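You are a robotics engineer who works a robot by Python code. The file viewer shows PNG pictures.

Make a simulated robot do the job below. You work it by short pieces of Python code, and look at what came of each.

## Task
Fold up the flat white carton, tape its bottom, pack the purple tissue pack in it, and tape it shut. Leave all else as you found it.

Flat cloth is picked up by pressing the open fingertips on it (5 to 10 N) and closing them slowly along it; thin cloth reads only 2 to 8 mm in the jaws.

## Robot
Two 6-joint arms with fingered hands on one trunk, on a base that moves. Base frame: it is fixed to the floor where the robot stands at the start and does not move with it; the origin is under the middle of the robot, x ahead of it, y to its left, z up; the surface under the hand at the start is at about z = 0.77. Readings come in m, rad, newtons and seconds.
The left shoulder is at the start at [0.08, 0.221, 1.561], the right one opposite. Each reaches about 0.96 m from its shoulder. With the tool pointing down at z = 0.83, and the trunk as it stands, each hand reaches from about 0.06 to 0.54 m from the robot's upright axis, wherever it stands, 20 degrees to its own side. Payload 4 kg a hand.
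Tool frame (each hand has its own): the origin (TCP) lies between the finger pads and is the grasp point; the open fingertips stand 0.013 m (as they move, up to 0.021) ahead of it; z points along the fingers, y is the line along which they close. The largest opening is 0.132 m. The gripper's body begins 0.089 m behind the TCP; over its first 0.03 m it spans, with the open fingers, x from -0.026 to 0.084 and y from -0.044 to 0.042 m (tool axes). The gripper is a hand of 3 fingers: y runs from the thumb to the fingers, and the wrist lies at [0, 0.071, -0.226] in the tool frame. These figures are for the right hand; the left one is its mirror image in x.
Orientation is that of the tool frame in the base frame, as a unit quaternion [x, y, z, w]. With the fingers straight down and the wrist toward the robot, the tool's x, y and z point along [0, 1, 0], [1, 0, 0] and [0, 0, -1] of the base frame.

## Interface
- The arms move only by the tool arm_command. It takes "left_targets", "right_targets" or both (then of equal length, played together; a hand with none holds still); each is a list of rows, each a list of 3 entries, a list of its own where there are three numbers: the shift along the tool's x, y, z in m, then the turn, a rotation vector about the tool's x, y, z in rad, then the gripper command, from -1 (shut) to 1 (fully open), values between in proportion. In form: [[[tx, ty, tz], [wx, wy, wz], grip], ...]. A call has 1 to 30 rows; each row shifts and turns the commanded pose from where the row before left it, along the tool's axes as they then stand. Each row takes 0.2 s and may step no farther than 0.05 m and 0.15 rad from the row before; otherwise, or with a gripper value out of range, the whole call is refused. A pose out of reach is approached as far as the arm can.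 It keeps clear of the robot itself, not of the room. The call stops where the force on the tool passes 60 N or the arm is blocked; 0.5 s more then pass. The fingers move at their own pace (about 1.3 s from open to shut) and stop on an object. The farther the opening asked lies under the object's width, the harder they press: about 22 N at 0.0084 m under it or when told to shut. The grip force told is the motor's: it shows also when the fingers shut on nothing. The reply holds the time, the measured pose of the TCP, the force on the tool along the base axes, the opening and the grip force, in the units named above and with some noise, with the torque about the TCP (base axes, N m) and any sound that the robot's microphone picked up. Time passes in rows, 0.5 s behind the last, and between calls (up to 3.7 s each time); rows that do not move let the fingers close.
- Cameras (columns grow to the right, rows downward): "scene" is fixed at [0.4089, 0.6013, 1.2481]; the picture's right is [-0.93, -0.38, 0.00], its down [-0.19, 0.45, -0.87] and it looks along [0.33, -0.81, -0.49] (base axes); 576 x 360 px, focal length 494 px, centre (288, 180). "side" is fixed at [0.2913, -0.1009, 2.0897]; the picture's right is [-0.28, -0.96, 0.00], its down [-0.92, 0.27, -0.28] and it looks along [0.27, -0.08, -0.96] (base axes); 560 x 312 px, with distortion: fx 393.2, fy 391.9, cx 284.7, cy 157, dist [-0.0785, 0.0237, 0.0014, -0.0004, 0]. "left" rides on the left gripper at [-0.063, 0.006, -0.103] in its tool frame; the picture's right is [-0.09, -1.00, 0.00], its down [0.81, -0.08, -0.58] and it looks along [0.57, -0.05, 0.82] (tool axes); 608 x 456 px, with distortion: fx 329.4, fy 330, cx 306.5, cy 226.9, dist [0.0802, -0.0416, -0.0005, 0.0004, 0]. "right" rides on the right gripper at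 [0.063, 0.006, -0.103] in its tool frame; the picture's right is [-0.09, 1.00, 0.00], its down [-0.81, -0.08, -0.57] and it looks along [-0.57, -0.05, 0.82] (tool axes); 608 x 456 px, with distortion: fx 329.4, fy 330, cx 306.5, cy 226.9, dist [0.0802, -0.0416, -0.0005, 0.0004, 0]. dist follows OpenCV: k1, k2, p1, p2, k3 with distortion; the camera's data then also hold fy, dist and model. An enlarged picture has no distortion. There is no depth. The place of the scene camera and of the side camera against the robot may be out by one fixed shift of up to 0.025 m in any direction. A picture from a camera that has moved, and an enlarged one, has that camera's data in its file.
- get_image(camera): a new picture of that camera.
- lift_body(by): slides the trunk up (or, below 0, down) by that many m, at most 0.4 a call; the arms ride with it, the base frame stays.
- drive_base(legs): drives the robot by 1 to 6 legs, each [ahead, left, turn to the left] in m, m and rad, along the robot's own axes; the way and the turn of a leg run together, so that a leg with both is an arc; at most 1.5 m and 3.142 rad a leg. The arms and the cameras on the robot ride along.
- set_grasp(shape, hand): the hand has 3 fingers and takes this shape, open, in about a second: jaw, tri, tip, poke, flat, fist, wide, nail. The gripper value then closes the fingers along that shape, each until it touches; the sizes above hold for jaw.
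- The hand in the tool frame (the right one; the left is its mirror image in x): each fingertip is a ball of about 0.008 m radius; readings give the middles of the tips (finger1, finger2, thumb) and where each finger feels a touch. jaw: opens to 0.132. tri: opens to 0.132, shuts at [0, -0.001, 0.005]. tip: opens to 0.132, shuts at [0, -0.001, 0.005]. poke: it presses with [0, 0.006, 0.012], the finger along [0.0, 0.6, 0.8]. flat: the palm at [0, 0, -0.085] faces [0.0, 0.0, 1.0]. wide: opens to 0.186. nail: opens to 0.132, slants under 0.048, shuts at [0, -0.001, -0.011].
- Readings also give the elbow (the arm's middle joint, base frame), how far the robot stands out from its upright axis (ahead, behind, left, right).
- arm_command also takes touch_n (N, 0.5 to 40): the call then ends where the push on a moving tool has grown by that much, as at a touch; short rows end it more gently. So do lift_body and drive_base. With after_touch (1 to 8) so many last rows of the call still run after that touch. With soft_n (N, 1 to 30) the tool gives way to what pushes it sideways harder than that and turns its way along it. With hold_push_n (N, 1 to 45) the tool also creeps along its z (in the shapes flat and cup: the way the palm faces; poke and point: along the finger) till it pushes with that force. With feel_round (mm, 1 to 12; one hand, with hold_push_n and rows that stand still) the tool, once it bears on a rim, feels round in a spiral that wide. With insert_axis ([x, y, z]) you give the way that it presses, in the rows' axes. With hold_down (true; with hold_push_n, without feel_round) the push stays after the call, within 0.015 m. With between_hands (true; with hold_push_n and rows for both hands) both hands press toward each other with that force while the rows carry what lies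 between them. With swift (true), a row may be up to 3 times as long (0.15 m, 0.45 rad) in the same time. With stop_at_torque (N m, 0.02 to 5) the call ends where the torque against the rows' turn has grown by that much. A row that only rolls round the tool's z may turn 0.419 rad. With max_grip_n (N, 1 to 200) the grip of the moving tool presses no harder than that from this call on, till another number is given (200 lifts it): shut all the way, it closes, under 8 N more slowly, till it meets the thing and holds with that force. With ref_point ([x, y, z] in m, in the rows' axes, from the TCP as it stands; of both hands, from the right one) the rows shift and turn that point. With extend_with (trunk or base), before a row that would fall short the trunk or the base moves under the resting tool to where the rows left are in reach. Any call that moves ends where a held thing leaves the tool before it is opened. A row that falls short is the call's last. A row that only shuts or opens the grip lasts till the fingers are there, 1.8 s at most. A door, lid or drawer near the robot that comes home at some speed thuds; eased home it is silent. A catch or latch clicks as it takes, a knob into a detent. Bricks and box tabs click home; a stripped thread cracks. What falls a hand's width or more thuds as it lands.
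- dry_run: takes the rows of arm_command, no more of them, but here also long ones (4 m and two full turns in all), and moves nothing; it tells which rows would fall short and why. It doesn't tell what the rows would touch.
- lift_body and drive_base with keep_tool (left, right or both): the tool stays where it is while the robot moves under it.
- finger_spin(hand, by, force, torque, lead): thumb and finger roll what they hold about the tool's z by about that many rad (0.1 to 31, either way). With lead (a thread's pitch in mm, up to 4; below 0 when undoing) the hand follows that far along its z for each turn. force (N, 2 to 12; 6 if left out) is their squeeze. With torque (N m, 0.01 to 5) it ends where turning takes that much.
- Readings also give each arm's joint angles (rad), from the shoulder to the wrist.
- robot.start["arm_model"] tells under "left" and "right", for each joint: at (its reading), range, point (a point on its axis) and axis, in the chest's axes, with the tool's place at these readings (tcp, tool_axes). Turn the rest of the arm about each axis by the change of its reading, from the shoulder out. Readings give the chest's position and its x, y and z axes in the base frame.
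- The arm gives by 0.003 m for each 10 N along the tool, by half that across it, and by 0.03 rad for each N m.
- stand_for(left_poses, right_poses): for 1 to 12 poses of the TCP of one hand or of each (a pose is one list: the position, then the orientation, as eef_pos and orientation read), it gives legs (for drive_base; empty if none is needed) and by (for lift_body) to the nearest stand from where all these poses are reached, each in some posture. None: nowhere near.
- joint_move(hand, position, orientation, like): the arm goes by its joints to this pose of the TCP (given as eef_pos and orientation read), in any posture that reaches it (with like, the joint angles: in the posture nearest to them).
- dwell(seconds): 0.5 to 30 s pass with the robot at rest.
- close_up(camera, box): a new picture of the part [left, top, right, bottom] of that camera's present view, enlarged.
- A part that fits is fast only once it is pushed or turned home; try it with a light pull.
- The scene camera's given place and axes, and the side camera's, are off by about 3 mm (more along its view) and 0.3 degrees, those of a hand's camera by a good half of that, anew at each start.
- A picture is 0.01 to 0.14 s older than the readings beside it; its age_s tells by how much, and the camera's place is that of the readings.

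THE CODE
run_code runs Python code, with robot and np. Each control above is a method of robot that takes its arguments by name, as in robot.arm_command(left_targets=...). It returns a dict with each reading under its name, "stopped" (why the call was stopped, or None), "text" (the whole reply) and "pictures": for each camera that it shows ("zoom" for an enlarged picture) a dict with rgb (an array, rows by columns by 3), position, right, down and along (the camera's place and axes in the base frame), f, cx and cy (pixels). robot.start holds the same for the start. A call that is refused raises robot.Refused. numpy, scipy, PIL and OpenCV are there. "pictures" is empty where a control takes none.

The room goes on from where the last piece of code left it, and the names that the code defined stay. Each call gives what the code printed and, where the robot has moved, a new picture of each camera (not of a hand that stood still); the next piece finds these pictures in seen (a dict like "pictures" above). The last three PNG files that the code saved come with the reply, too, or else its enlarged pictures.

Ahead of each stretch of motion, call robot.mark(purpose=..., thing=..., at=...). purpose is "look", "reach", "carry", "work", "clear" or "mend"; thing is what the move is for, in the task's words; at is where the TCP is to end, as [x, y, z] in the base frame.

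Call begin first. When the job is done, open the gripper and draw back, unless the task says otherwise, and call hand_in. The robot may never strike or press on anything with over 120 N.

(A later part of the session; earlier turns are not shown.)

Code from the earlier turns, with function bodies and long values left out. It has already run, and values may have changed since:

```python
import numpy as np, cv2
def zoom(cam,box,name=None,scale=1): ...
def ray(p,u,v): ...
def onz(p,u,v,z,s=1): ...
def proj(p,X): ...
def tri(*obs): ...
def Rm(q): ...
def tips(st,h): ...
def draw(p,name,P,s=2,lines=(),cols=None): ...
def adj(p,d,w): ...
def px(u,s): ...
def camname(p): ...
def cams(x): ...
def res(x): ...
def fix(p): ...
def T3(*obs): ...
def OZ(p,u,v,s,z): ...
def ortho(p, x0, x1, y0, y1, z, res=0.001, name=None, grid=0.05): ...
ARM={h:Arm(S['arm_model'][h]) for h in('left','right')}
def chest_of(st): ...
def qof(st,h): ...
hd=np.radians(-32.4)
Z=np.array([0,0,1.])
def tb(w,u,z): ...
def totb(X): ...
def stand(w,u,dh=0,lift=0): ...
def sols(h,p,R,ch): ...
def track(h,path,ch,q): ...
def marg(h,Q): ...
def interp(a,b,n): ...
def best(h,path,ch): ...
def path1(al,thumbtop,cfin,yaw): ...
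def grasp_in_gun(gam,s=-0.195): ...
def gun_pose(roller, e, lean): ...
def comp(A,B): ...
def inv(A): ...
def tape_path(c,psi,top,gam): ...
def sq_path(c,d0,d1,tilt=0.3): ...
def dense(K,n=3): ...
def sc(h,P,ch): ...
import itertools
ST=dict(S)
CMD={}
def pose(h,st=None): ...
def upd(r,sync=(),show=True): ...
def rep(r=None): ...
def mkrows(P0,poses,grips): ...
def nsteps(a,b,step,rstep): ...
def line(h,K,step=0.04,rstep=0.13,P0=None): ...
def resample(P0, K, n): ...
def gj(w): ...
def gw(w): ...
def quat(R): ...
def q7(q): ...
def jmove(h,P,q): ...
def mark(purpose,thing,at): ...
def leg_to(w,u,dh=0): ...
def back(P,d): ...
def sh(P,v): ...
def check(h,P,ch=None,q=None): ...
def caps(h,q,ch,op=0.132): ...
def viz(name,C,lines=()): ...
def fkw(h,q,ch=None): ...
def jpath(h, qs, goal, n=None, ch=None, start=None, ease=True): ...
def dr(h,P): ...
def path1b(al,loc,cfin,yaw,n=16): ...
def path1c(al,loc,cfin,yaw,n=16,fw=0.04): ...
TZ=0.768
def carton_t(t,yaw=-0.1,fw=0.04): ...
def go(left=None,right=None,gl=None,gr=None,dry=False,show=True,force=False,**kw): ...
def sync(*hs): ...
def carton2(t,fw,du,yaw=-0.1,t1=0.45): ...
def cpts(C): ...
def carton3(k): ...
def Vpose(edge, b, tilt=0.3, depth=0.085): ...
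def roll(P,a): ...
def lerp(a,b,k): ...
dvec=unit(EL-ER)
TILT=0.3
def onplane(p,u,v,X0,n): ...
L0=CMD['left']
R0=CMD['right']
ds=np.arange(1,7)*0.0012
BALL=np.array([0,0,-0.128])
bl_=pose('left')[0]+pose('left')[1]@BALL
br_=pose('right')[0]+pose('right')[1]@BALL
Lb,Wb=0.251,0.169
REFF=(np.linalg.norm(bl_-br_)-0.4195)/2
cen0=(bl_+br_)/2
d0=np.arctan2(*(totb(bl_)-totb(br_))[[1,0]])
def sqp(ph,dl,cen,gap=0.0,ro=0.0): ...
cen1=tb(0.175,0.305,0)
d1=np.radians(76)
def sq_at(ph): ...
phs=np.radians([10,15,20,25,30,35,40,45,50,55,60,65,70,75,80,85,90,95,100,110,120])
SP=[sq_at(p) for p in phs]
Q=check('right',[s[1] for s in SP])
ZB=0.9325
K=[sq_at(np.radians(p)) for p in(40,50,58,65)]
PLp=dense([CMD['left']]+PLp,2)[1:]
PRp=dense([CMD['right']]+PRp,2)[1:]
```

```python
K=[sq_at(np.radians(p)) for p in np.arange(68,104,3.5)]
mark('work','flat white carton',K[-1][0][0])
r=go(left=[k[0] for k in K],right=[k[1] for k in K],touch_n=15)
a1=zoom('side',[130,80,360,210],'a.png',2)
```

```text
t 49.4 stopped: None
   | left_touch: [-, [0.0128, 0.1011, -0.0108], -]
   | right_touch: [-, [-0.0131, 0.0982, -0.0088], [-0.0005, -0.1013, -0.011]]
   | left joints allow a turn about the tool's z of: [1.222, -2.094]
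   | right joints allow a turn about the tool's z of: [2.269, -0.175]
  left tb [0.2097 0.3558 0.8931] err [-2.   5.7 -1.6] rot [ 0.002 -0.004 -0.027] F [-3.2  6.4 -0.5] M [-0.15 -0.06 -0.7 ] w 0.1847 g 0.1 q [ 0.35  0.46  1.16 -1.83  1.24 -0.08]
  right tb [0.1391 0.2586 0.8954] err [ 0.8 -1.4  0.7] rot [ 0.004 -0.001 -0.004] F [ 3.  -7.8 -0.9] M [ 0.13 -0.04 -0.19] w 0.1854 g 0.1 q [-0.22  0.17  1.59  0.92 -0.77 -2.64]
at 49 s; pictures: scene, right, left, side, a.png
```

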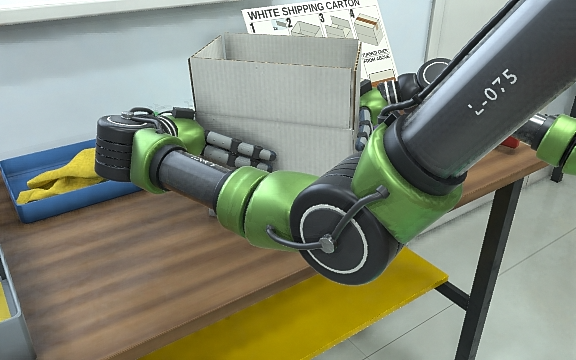

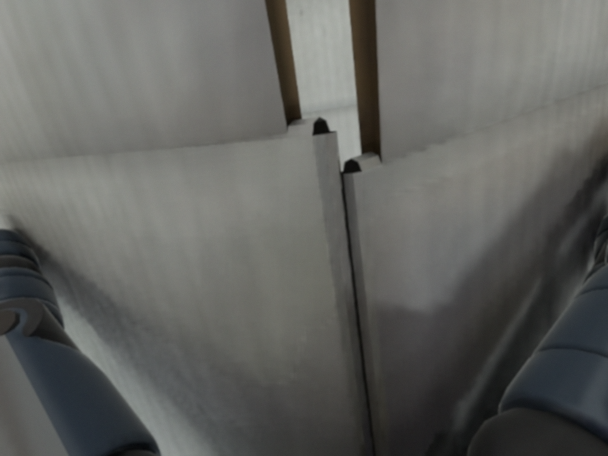

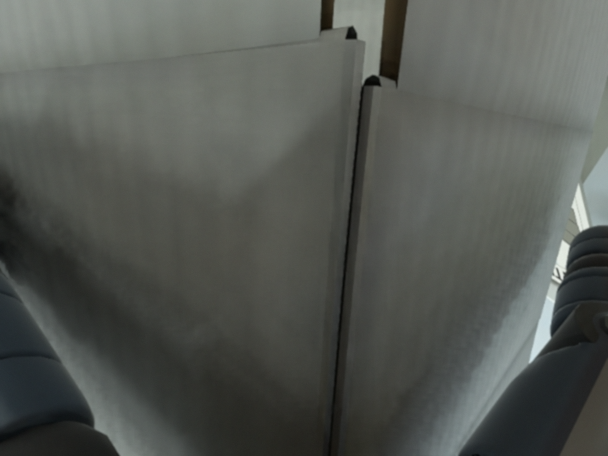

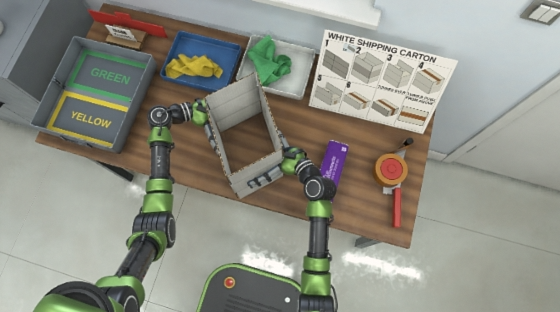

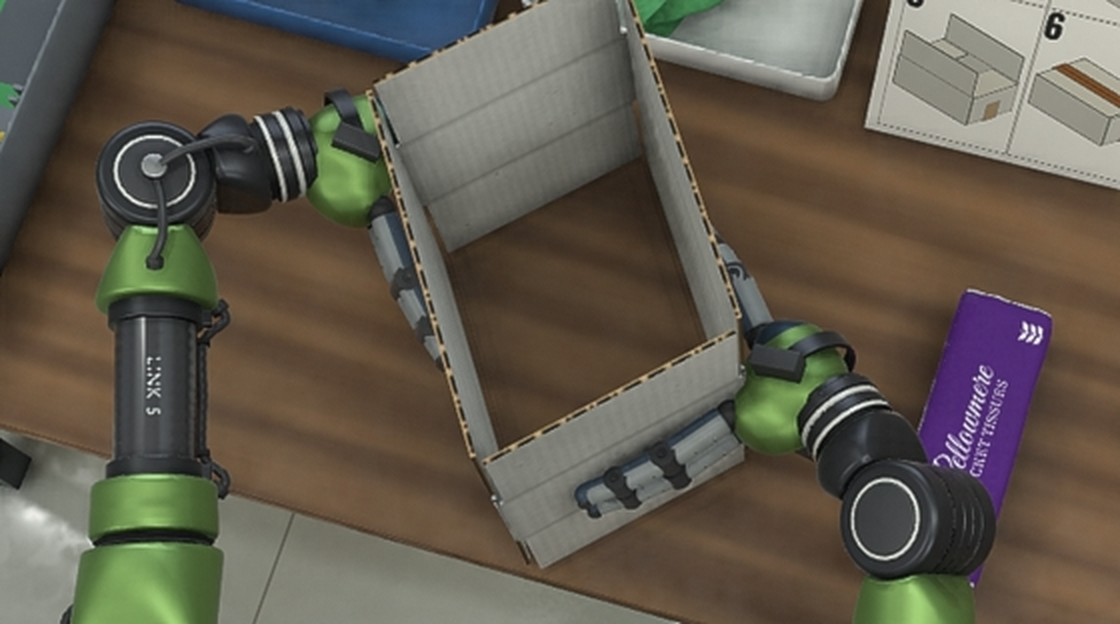

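```python
def quad(p,pxs,z,s=2):
    P=[totb(OZ(p,u,v,s,z)) for u,v in pxs];A,N,B,F=P
    e=unit((A-N)+(F-B));g=unit((A-F)+(N-B))
    print('corners',np.array(P)[:,:2].round(3).tolist(),'L',np.linalg.norm(A-N).round(3),'W',np.linalg.norm(N-B).round(3),'phi',np.degrees(np.arccos(e@g)).round(1),'psi',np.degrees(np.arctan2(e[1],e[0])).round(1),'centre',np.mean(P,0).round(3))
quad(a1,[(372,88),(478,463),(739,328),(628,-20)],1.036)
out=[sh(CMD['left'],-pose('left')[1][:,2]*[1,1,0]*d) for d in np.arange(1,6)*0.005];outr=[sh(CMD['right'],-pose('right')[1][:,2]*[1,1,0]*d) for d in np.arange(1,6)*0.004]
r=go(left=out,right=outr)
a1=zoom('side',[150,65,350,210],'a.png',2)
```

```text
corners [[0.224, 0.438], [0.016, 0.301], [0.136, 0.178], [0.337, 0.308]] L 0.249 W 0.172 phi 99.6 psi 33.2 centre [0.178 0.306 1.036]
t 51.0 stopped: None
   | left_touch: [-, -, [0.0021, -0.0245, -0.08]]
   | right_touch: [-, [-0.0133, 0.022, -0.085], -]
   | left joints allow a turn about the tool's z of: [1.047, -2.269]
   | right joints allow a turn about the tool's z of: [2.094, -0.175]
  left tb [0.2142 0.3769 0.8937] err [ 1.8  3.  -1. ] rot [ 0.006 -0.002 -0.005] F [ 0.1  0.2 -0.8] M [-0.02 -0.   -0.04] w 0.1843 g 0.1 q [ 0.38  0.48  1.12 -1.82  1.26 -0.1 ]
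  right tb [0.1392 0.2394 0.8943] err [ 1.1 -1.5 -0.4] rot [ 0.002 -0.001  0.004] F [ 0.6 -1.  -0.6] M [ 0.04 -0.   -0.02] w 0.1831 g 0.0 q [-0.18  0.16  1.6   0.95 -0.81 -2.68]
at 51 s; pictures: scene, right, left, side, a.png
```

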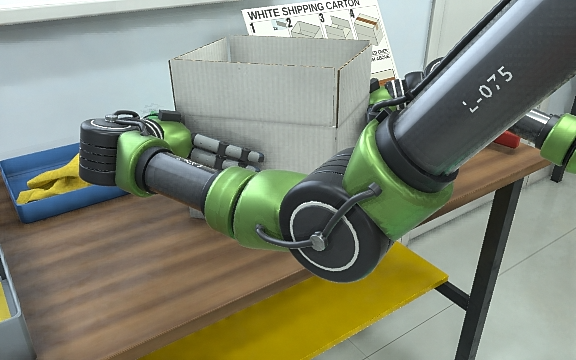

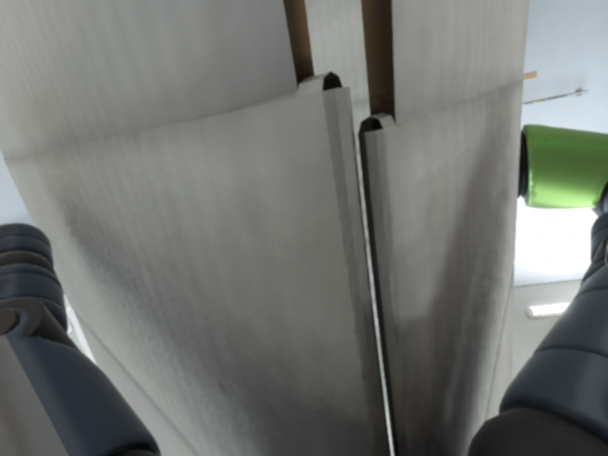

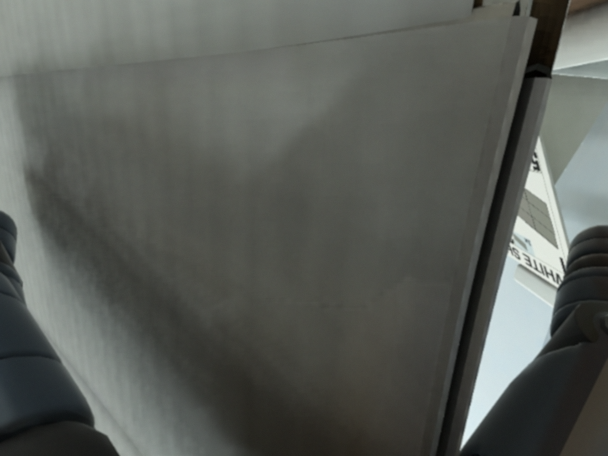

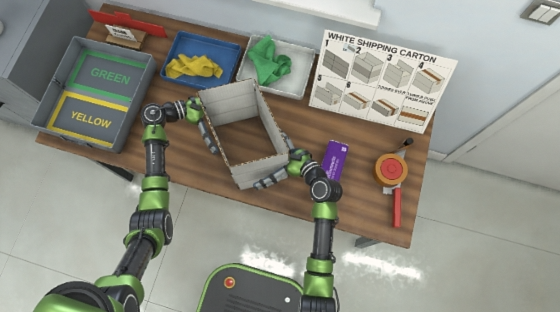

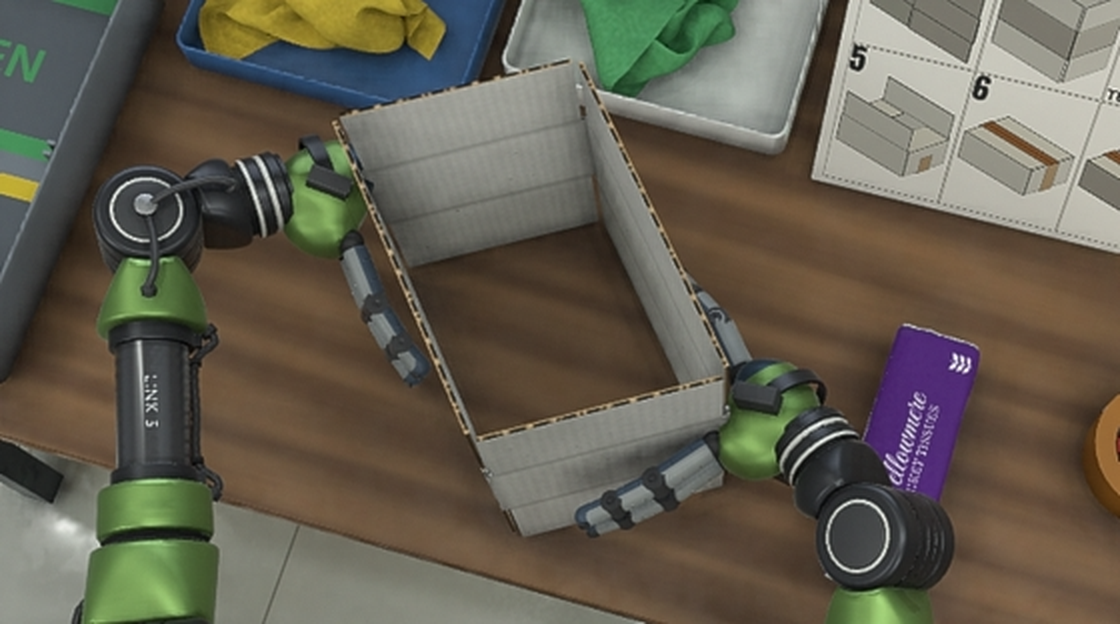

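```python
quad(a1,[(336,119),(478,441),(727,374),(575,58)],1.036)
def tipV(ph,dl,cen,op=0.04,gap=0.0,ro=0.1,zt=0.903,lag=0.0):
    psi=dl-np.arctan2(Wb*np.sin(ph),Lb+Wb*np.cos(ph));e=Rz(hd+psi)@[1,0,0];g=Rz(ph)@e;b=Rz(ph/2-lag)@e
    A=(Lb*e+Wb*g)/2;dep=(op/2+0.008-0.008/np.cos(ph/2))/np.tan(ph/2)-0.005-0.002-gap;out=[]
    for sg in(1,-1):
        R=Vpose(np.zeros(3),-sg*b,TILT,0)[1]
        if sg<0: R=R@Rz(ro)
        out.append((np.r_[cen[:2],zt]+sg*(A-b*dep),R))
    return out
cenA=tb(0.184,0.307,0);cenB=tb(0.18,0.30,0)
def tv(ph):
    k=np.clip((ph-np.radians(68))/np.radians(60),0,1)
    return tipV(ph,np.radians(74+10*k),cenA+(cenB-cenA)*k,ro=0.1+0.08*k,lag=0.12*k)
TV=[tv(np.radians(p)) for p in np.arange(68,137,4)]
check('left',line('left',[TV[0][0]])+[t[0] for t in TV]);Q=check('right',line('right',[TV[0][1]])+[t[1] for t in TV]);print(Q[:,5].round(2))
print(totb(TV[0][0][0]),totb(TV[0][1][0]),totb(TV[-1][0][0]),totb(TV[-1][1][0]))
```

```text
corners [[0.235, 0.466], [0.043, 0.3], [0.131, 0.157], [0.324, 0.321]] L 0.253 W 0.168 phi 81.1 psi 40.7 centre [0.183 0.311 1.036]
left margins [1.38 1.32 0.09 0.95 0.58 2.6 ] maxstep 0.3 end [ 0.42  0.27  1.45 -1.91  1.1   0.1 ]
right margins [1.74 1.23 0.84 1.76 0.93 0.15] maxstep 0.05 end [-0.08  0.39  1.31  1.1  -1.08 -2.85]
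[-2.66 -2.65 -2.64 -2.64 -2.64 -2.65 -2.66 -2.66 -2.67 -2.68 -2.68 -2.69 -2.7  -2.71 -2.73 -2.74 -2.75 -2.77 -2.79 -2.82 -2.85]
[0.2294 0.4558 0.903 ] [0.1386 0.1582 0.903 ] [0.1882 0.3911 0.903 ] [0.1718 0.2089 0.903 ]
at 51 s; pictures: none, as the robot has not moved
```

```python
sync()
cenA=tb(0.183,0.309,0);TV=[tv(np.radians(p)) for p in np.arange(68,137,4)]
n=8
PLp=interp(CMD['left'],TV[0][0],n);PRp=interp(CMD['right'],TV[0][1],n)
g=[gw(x) for x in(0.186,0.17,0.15,0.125,0.10,0.075,0.055,0.042,0.04,0.04)]
mark('work','flat white carton',PLp[-1][0])
r=go(left=PLp+PLp[-1:]*2,right=PRp+PRp[-1:]*2,gl=g,gr=g)
a1=zoom('side',[150,65,350,210],'a.png',2)
```

```text
t 54.7 stopped: None
   | left_mean force: [1.84, 1.66, 0.2]
   | left_touch: [[-0.0093, 0.0213, 0.0081], [0.0116, 0.0248, 0.0087], [0.002, -0.0245, 0.0073]]
   | right_mean force: [-1.62, -1.74, 0.06]
   | right_touch: [[0.0101, 0.0267, 0.0077], -, [0.0007, -0.0204, 0.0068]]
   | left joints allow a turn about the tool's z of: [0.175, -1.396]
   | right joints allow a turn about the tool's z of: [1.92, -0.175]
  left tb [0.2279 0.4597 0.903 ] err [-0.5  1.9  0. ] rot [-0.003  0.     0.003] F [ 0.6  3.6 -0.4] M [ 0.03 -0.03 -0.04] w 0.0443 g 5.0 q [ 0.49  0.82  0.54 -1.77  1.44 -0.38]
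  right tb [0.1366 0.1613 0.9041] err [-1.   1.1  1.1] rot [-0.002  0.006 -0.003] F [-0.6 -3.   0.7] M [-0.    0.06  0.01] w 0.0711 g 5.0 q [-0.04  0.06  1.75  0.9  -0.84 -2.61]
at 55 s; pictures: scene, right, left, side, a.png
```

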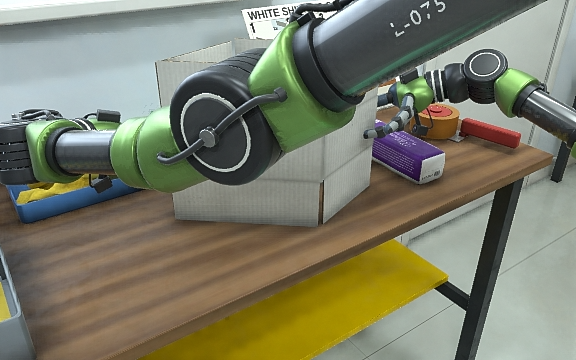

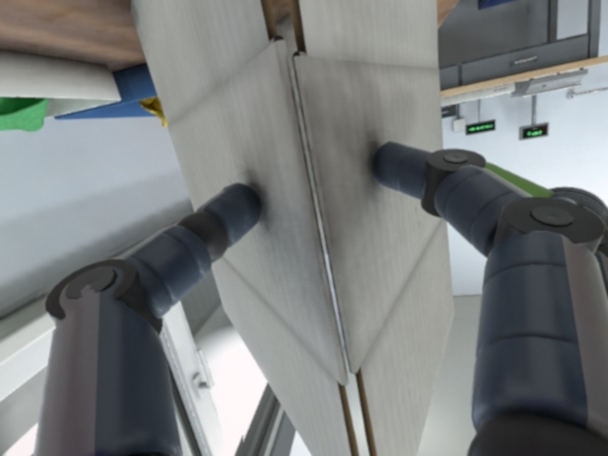

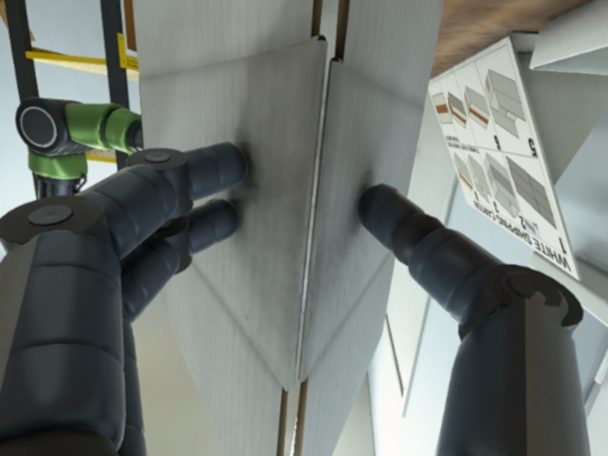

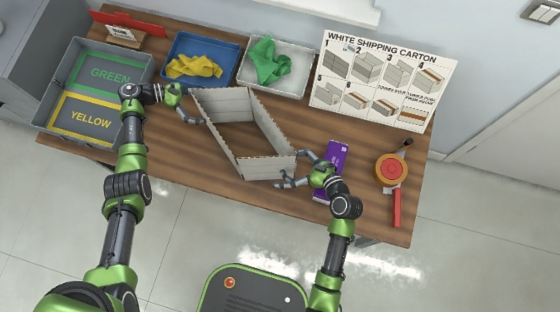

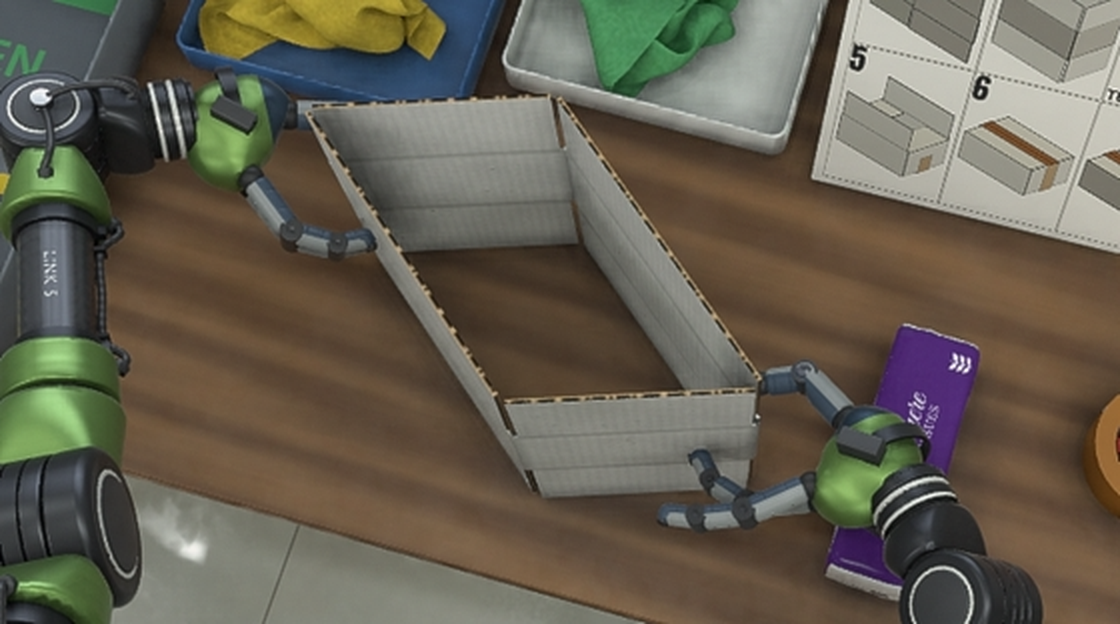

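```python
quad(a1,[(309,110),(502,402),(759,387),(554,96)],1.036)
print(ST['right_fingertips'],ST['left_fingertips'])
r=go(left=[CMD['left']]*2,right=[CMD['right']]*2,gl=[gw(0.049)]*2,gr=[gw(0.08),gw(0.049)])
print(ST['right_fingertips'],ST['left_fingertips'])
a1=zoom('side',[150,65,350,210],'a.png',2)
```

```text
corners [[0.236, 0.486], [0.073, 0.293], [0.129, 0.134], [0.292, 0.327]] L 0.253 W 0.169 phi 59.8 psi 49.6 centre [0.182 0.31  1.036]
[[0.0118, 0.0314, 0.0053], [-0.0123, 0.0868, -0.0032], [-0.0004, -0.0261, 0.003]] [[-0.0127, 0.0266, 0.0045], [0.0115, 0.0307, 0.0051], [0.0001, -0.03, 0.0036]]
t 58.6 stopped: None
   | left_mean force: [0.95, 0.62, -0.01]
   | left_touch: [-, [0.0136, 0.0262, 0.0081], [0.0008, -0.0252, 0.0071]]
   | right_mean force: [-0.94, -0.44, -0.01]
   | right_touch: [-, [-0.013, 0.0269, 0.0074], [0.0002, -0.0258, 0.0063]]
   | left joints allow a turn about the tool's z of: [0.175, -1.396]
   | right joints allow a turn about the tool's z of: [1.92, -0.175]
  left tb [0.2281 0.4582 0.9031] err [-0.3  0.3  0.1] rot [-0.003  0.     0.003] F [ 0.8  0.8 -0.9] M [-0.02 -0.01  0.  ] w 0.0478 g 0.1 q [ 0.49  0.81  0.56 -1.78  1.44 -0.37]
  right tb [0.1367 0.1608 0.9046] err [-0.8  0.6  1.6] rot [-0.     0.005 -0.003] F [-0.2 -1.9  0. ] M [ 0.   -0.04  0.04] w 0.0474 g 2.2 q [-0.04  0.06  1.75  0.9  -0.84 -2.61]
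[[0.0121, 0.0295, 0.0038], [-0.0122, 0.0325, 0.0047], [-0.0001, -0.0322, 0.0048]] [[-0.0118, 0.0298, 0.0048], [0.012, 0.0321, 0.0045], [-0.0001, -0.033, 0.0042]]
at 59 s; pictures: scene, right, left, side, a.png
```

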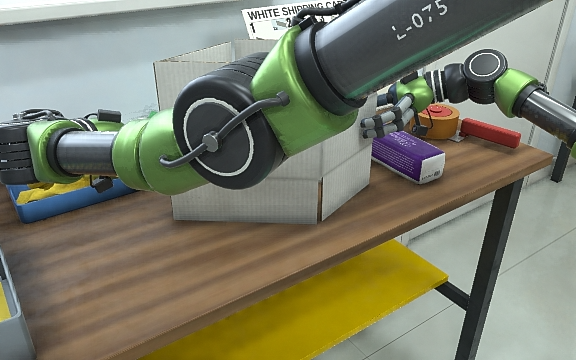

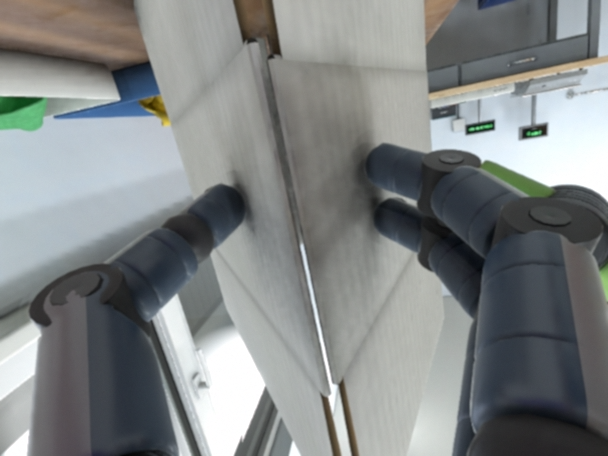

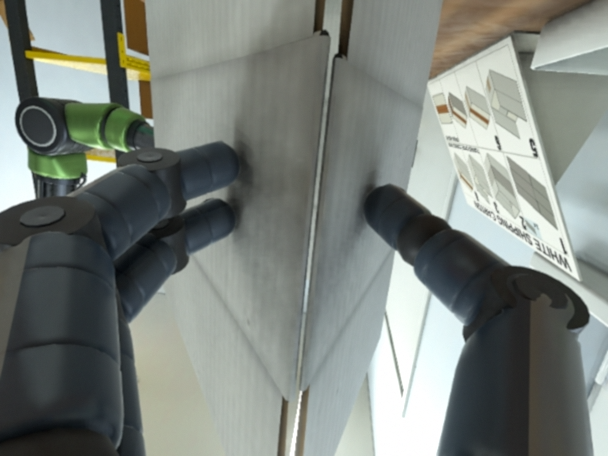

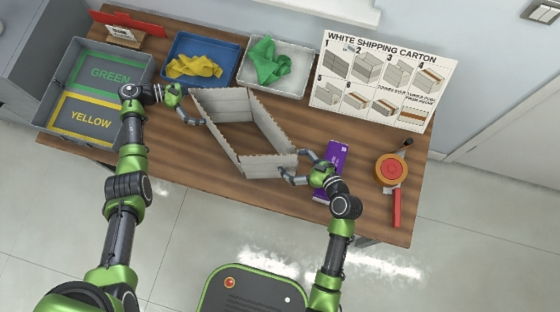

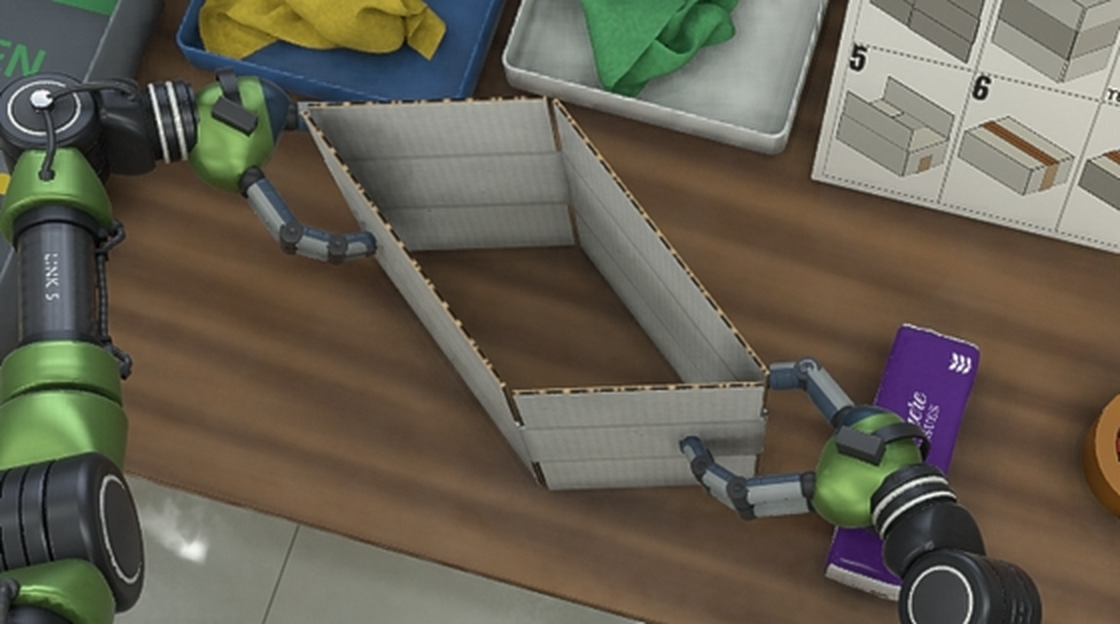

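```python
quad(a1,[(302,106),(513,393),(769,380),(553,99)],1.036)
def tipS(ph,dl,cen,s=0.052,gap=0.0,ro=0.1,zt=0.9035,lag=0.0):
    psi=dl-np.arctan2(Wb*np.sin(ph),Lb+Wb*np.cos(ph));e=Rz(hd+psi)@[1,0,0];g=Rz(ph)@e;b=Rz(ph/2-lag)@e
    A=(Lb*e+Wb*g)/2;dep=s*np.cos(ph/2)-0.008*np.sin(ph/2)-0.005-0.001-gap;out=[]
    for sg in(1,-1):
        R=Vpose(np.zeros(3),-sg*b,TILT,0)[1]
        if sg<0: R=R@Rz(ro)
        out.append((np.r_[cen[:2],zt]+sg*(A-b*dep),R))
    return out+[2*(s*np.sin(ph/2)+0.008*np.cos(ph/2))-0.016]
cenA=tb(0.183,0.309,0);cenB=tb(0.18,0.30,0)
def tv(ph):
    k=np.clip((ph-np.radians(55))/np.radians(75),0,1)
    return tipS(ph,np.radians(73.5+10.5*k),cenA+(cenB-cenA)*k,ro=0.1+0.08*k,lag=0.06*k,gap=-0.002)
for p in(55,60,90,130): t=tv(np.radians(p));print(p,totb(t[0][0]),totb(t[1][0]),t[2])
```

```text
corners [[0.237, 0.492], [0.08, 0.288], [0.135, 0.129], [0.29, 0.327]] L 0.257 W 0.168 phi 56.2 psi 52.1 centre [0.186 0.309 1.036]
55 [0.229  0.4508 0.9035] [0.137  0.1672 0.9035] 0.04621402910729507
60 [0.2265 0.448  0.9035] [0.1391 0.1688 0.9035] 0.049856406460551006
90 [0.211  0.4259 0.9035] [0.1522 0.1837 0.9035] 0.0688528137423857
130 [0.1925 0.3852 0.9035] [0.1675 0.2148 0.9035] 0.0850179020396628
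at 59 s; pictures: none, as the robot has not moved
```

```python
def tv(ph):
    k=np.clip((ph-np.radians(55))/np.radians(80),0,1)
    return tipS(ph,np.radians(73.5+11.5*k),cenA+(cenB-cenA)*k,ro=0.1+0.09*k,lag=0.08*k,gap=0.004-0.004*k)
phs=np.radians(np.arange(59,136,4));TV=[tv(p) for p in phs]
g=[];last=0.049
for t in TV:
    if t[2]-last>0.0045: last=t[2]
    g.append(gw(last))
check('left',[t[0] for t in TV]);check('right',[t[1] for t in TV])
mark('work','flat white carton',TV[-1][0][0])
r=go(left=[t[0] for t in TV],right=[t[1] for t in TV],gl=g,gr=g,touch_n=14)
a1=zoom('side',[150,65,350,210],'a.png',2)
```

```text
left margins [1.39 1.29 0.04 0.92 0.57 2.57] maxstep 0.11 end [ 0.4   0.23  1.51 -1.95  1.04  0.14]
right margins [1.78 1.21 0.82 1.75 0.9  0.13] maxstep 0.05 end [-0.09  0.42  1.27  1.11 -1.11 -2.87]
t 63.3 stopped: None
   | left_touch: [-, [0.0164, 0.0509, 0.0131], [0.0021, -0.0451, 0.0109]]
   | right_touch: [-, [-0.0157, 0.0498, 0.0144], -]
   | left joints allow a turn about the tool's z of: [1.92, -1.92]
   | right joints allow a turn about the tool's z of: [1.92, 0.0]
  left tb [0.1878 0.3836 0.9034] err [-1.7  1.3 -0.1] rot [0.003 0.003 0.002] F [2.2 4.9 0. ] M [-0.02 -0.01 -0.08] w 0.0811 g 0.2 q [ 0.41  0.22  1.53 -1.95  1.06  0.15]
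  right tb [0.1679 0.2177 0.9049] err [-2.6 -0.1  1.4] rot [0.002 0.002 0.006] F [-1.7 -5.9  0.5] M [ 0.06 -0.04  0.27] w 0.0816 g 0.1 q [-0.09  0.41  1.29  1.11 -1.11 -2.86]
at 63 s; pictures: scene, right, left, side, a.png
```

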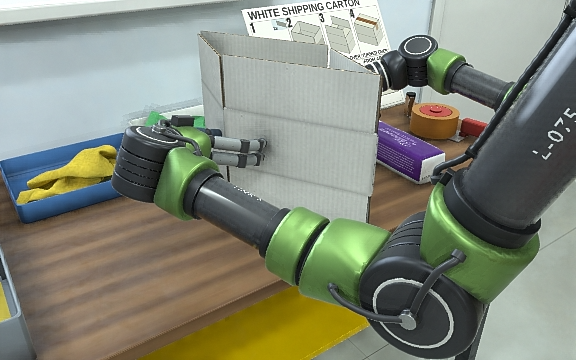

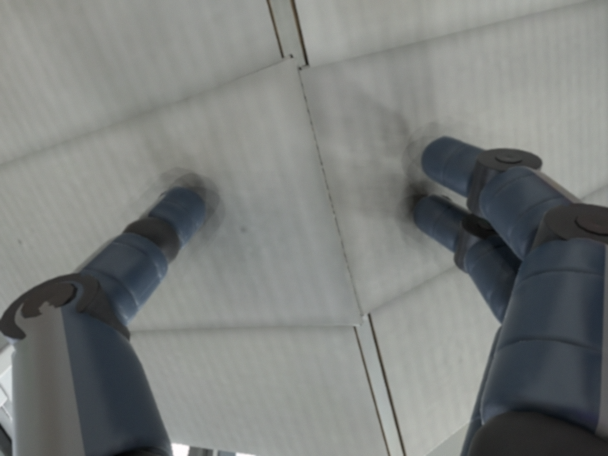

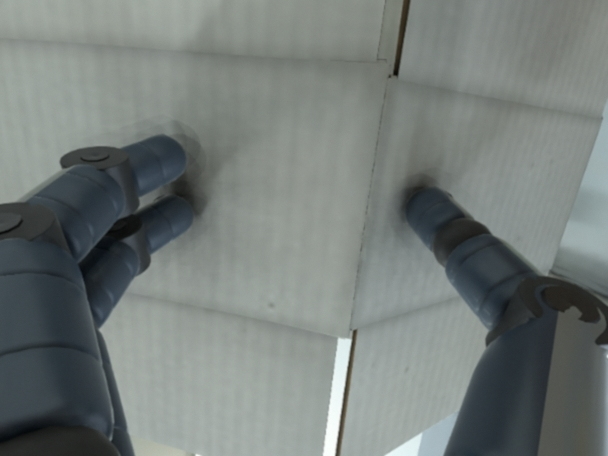

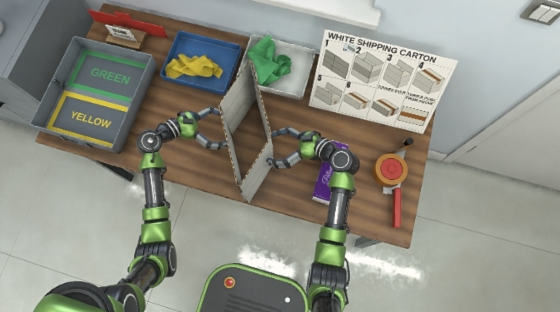

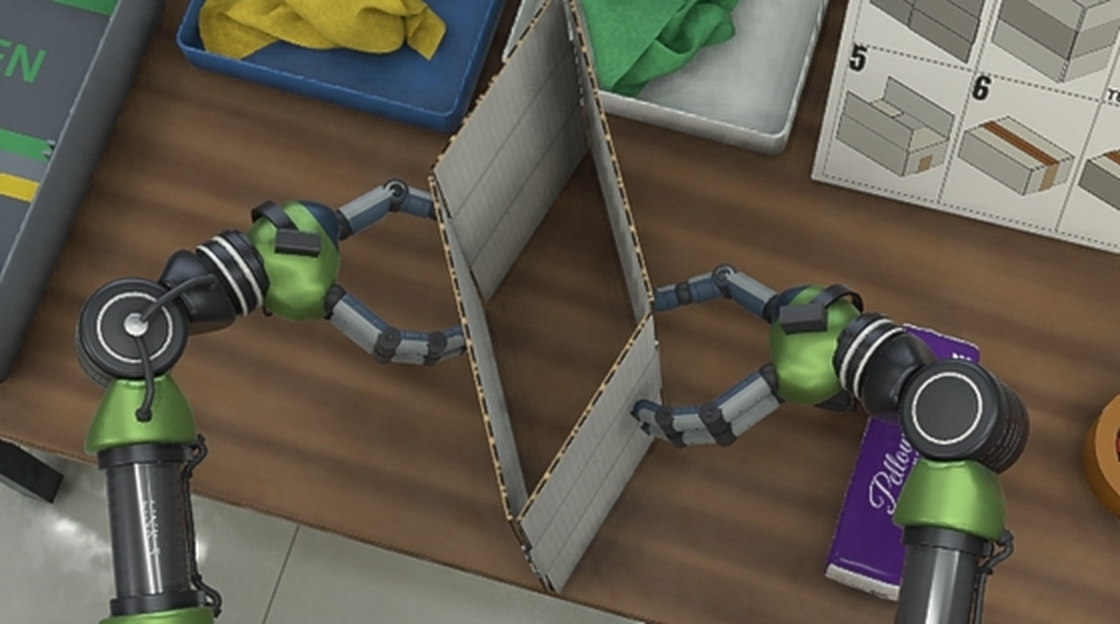

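```python
quad(a1,[(432,176),(515,520),(655,313),(565,-28)],1.036)
def tvb(ph):
    s=(0.0485-0.008*np.cos(ph/2))/np.sin(ph/2);k=(np.radians(135)-ph)/np.radians(50)
    return tipS(ph,np.radians(85),cenB,s=s,ro=0.19-0.07*k,lag=0.08*(1-k),gap=0.002*k)
TV=[tvb(np.radians(p)) for p in np.arange(130,84,-5)]
mark('work','flat white carton',TV[-1][0][0])
r=go(left=[t[0] for t in TV]+[TV[-1][0]]*2,right=[t[1] for t in TV]+[TV[-1][1]]*2)
a1=zoom('side',[150,65,350,210],'a.png',2)
```

```text
corners [[0.212, 0.389], [-0.0, 0.261], [0.159, 0.214], [0.387, 0.348]] L 0.248 W 0.166 phi 134.7 psi 30.7 centre [0.19  0.303 1.036]
t 66.5 stopped: None
   | left_mean force: [0.19, -0.01, -0.16]
   | right_mean force: [-0.12, -0.17, 0.17]
   | left joints allow a turn about the tool's z of: [1.396, -1.745]
   | right joints allow a turn about the tool's z of: [1.92, 0.0]
  left tb [0.1952 0.4226 0.9028] err [-1.5 -1.2 -0.7] rot [-0.007  0.     0.   ] F [0.  0.4 0.3] M [-0.01  0.    0.  ] w 0.0813 g 0.0 q [ 0.48  0.42  1.24 -1.83  1.27 -0.03]
  right tb [0.1612 0.1769 0.9039] err [-2.1  0.7  0.4] rot [-0.004  0.004  0.007] F [ 1.4 -1.   0.4] M [0.01 0.02 0.  ] w 0.0827 g 0.1 q [-0.03  0.26  1.49  1.08 -1.02 -2.82]
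at 66 s; pictures: scene, right, left, side, a.png
```

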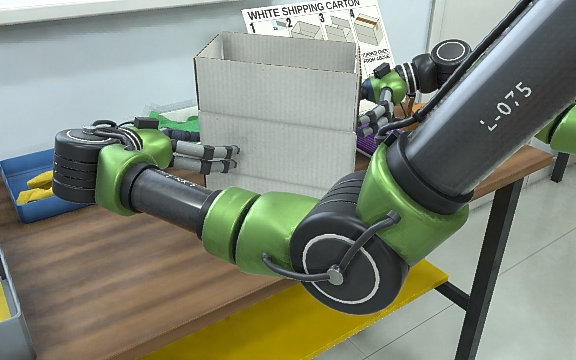

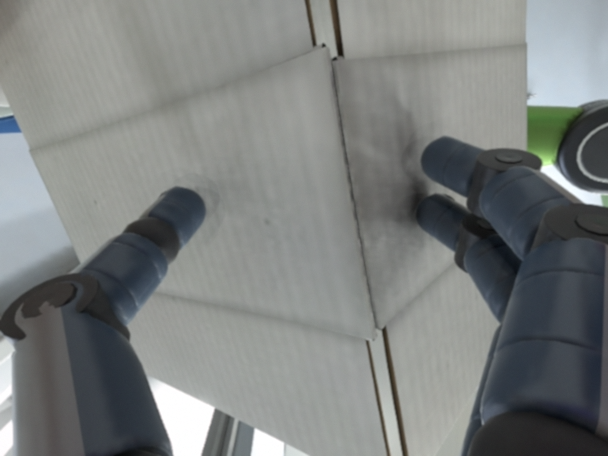

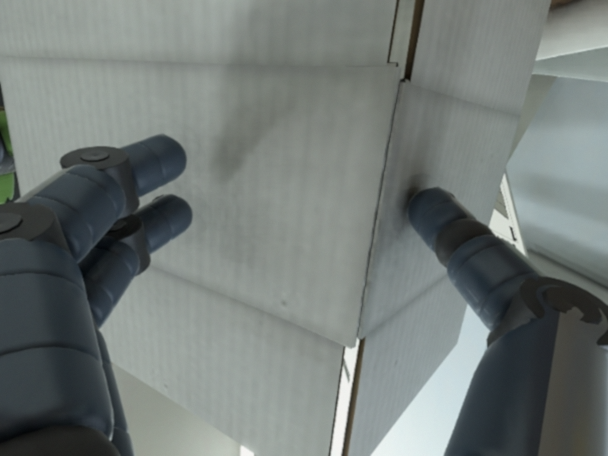

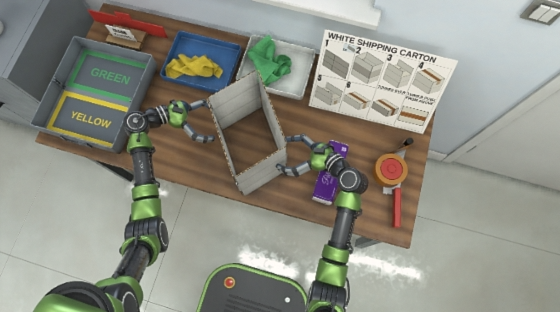

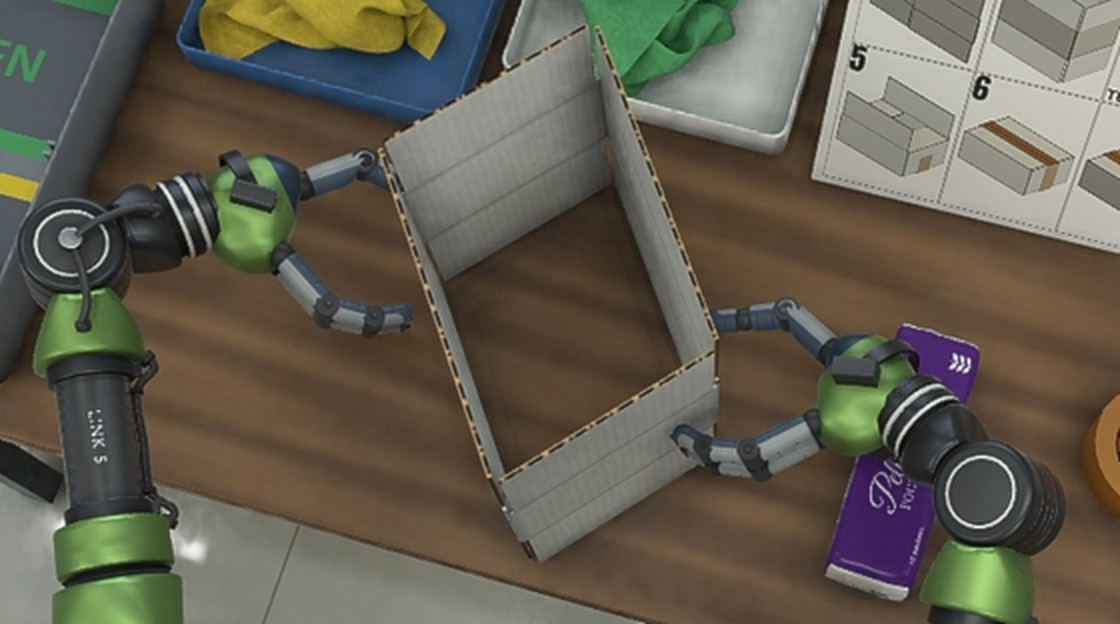

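```python
quad(a1,[(381,147),(500,484),(717,347),(591,24)],1.036)
def segd(a,b,c,d):
    u=b-a;v=d-c;w=a-c;A=u@u;B=u@v;C=v@v;D=u@w;E=v@w;den=A*C-B*B
    s=np.clip((B*E-C*D)/den,0,1) if den>1e-12 else 0.
    t=np.clip((B*s+E)/C,0,1) if C>1e-12 else 0.
    s=np.clip((B*t-D)/A,0,1) if A>1e-12 else 0.
    return np.linalg.norm(a+u*s-c-v*t)
def clear(C1,C2): return min(segd(a,b,c,d)-r-s for a,b,r in C1 for c,d,s in C2)
def guncaps(G):
    f=lambda a,b,n=0:G[0]+G[1]@np.array([a,b,n])
    return [(f(0,0,-.016),f(0,0,.016),.013),(f(-.17,.0325),f(-.285,.0325),.016)]+[(f(-.1054+.028*np.cos(t),.0603+.028*np.sin(t)),f(-.1054-.028*np.cos(t),.0603-.028*np.sin(t)),.031) for t in(0,.8,1.6,2.4)]+[(f(-.02,.008,-.02),f(-.15,.025,-.02),.012)]
def col(h,q):
    E=ARM[h].fk(q)[2][2];return E[0]+0.9*(abs(E[1])-0.15)+0.008
def gig(gam,typ,s=-0.2):
    return np.array([s,0.0325,0.0]),zy([np.sin(gam),0,-np.cos(gam)],[0,-typ,0])
def gunpath(c,psi,top):
    e=Rz(hd+psi)@[1,0,0];r=np.radians
    K=[(0.16,-0.045,-8),(0.138,0,-5),(0.125,0.012,0),(0.06,0.012,3),(-0.03,0.012,20),(-0.125,0.012,45),(-0.138,0,56),(-0.138,-0.045,56),(-0.14,-0.045,32)]
    return [gun_pose(c+e*s+Z*(top+dz),e,r(l)) for s,dz,l in K]
def hold(c,psi,top,off,sg,along=-0.04,tilt=0.8):
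    e=Rz(hd+psi)@[1,0,0];f=np.cross(Z,e)
    return c+e*along+f*off+Z*(top+0.02),zy(-f*np.sin(tilt)-Z*np.cos(tilt),sg*e)
def score(h,P,ch):
    o=[]
    for m,st,Q in best(h,P,ch):
        if st<0.9: o.append((min(m,0.1+4*min(col(h,q) for q in Q)),Q))
    return max(o,key=lambda x:x[0]) if o else (-9,None)
import time;t0=time.time()
c=tb(0.185,0.305,TZ);psi=np.radians(40);GP=gunpath(c,psi,0.185);res_=[]
for (wb,ub,dh),lift,gam,typ in itertools.product([(-0.36,0.25,0),(-0.36,0.36,0),(-0.36,0.45,0),(-0.40,0.4,-0.4),(-0.36,0.3,-0.4),(-0.36,0.3,0.35)],(-0.02,-0.2),(0.35,0.8,1.35),(1,-1)):
    ch=stand(wb,ub,dh,lift);m,Q=score('right',[comp(G,gig(gam,typ)) for G in GP],ch)
    if m>0: res_.append((round(float(m),2),wb,ub,dh,lift,gam,typ,Q[0].round(1),Q[7].round(1)))
print(time.time()-t0)
for o in sorted(res_,key=lambda o:-o[0]): print(o)
```

```text
corners [[0.223, 0.429], [0.02, 0.278], [0.148, 0.168], [0.353, 0.318]] L 0.254 W 0.168 phi 103.0 psi 36.4 centre [0.186 0.298 1.036]
0.7099173069000244
(0.05, -0.36, 0.45, 0, -0.2, 1.35, 1, array([-0.2,  1. ,  1.1, -2.7,  1.6, -0.2]), array([ 1.2, -0.1,  2.2, -1.2,  2. , -0.9]))
(0.04, -0.36, 0.36, 0, -0.02, 1.35, 1, array([-0.4,  1. ,  0.5, -2.8,  1.1, -0.3]), array([ 1.1, -0.4,  1.9, -1.5,  1.9, -1.5]))
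at 66 s; pictures: none, as the robot has not moved
```

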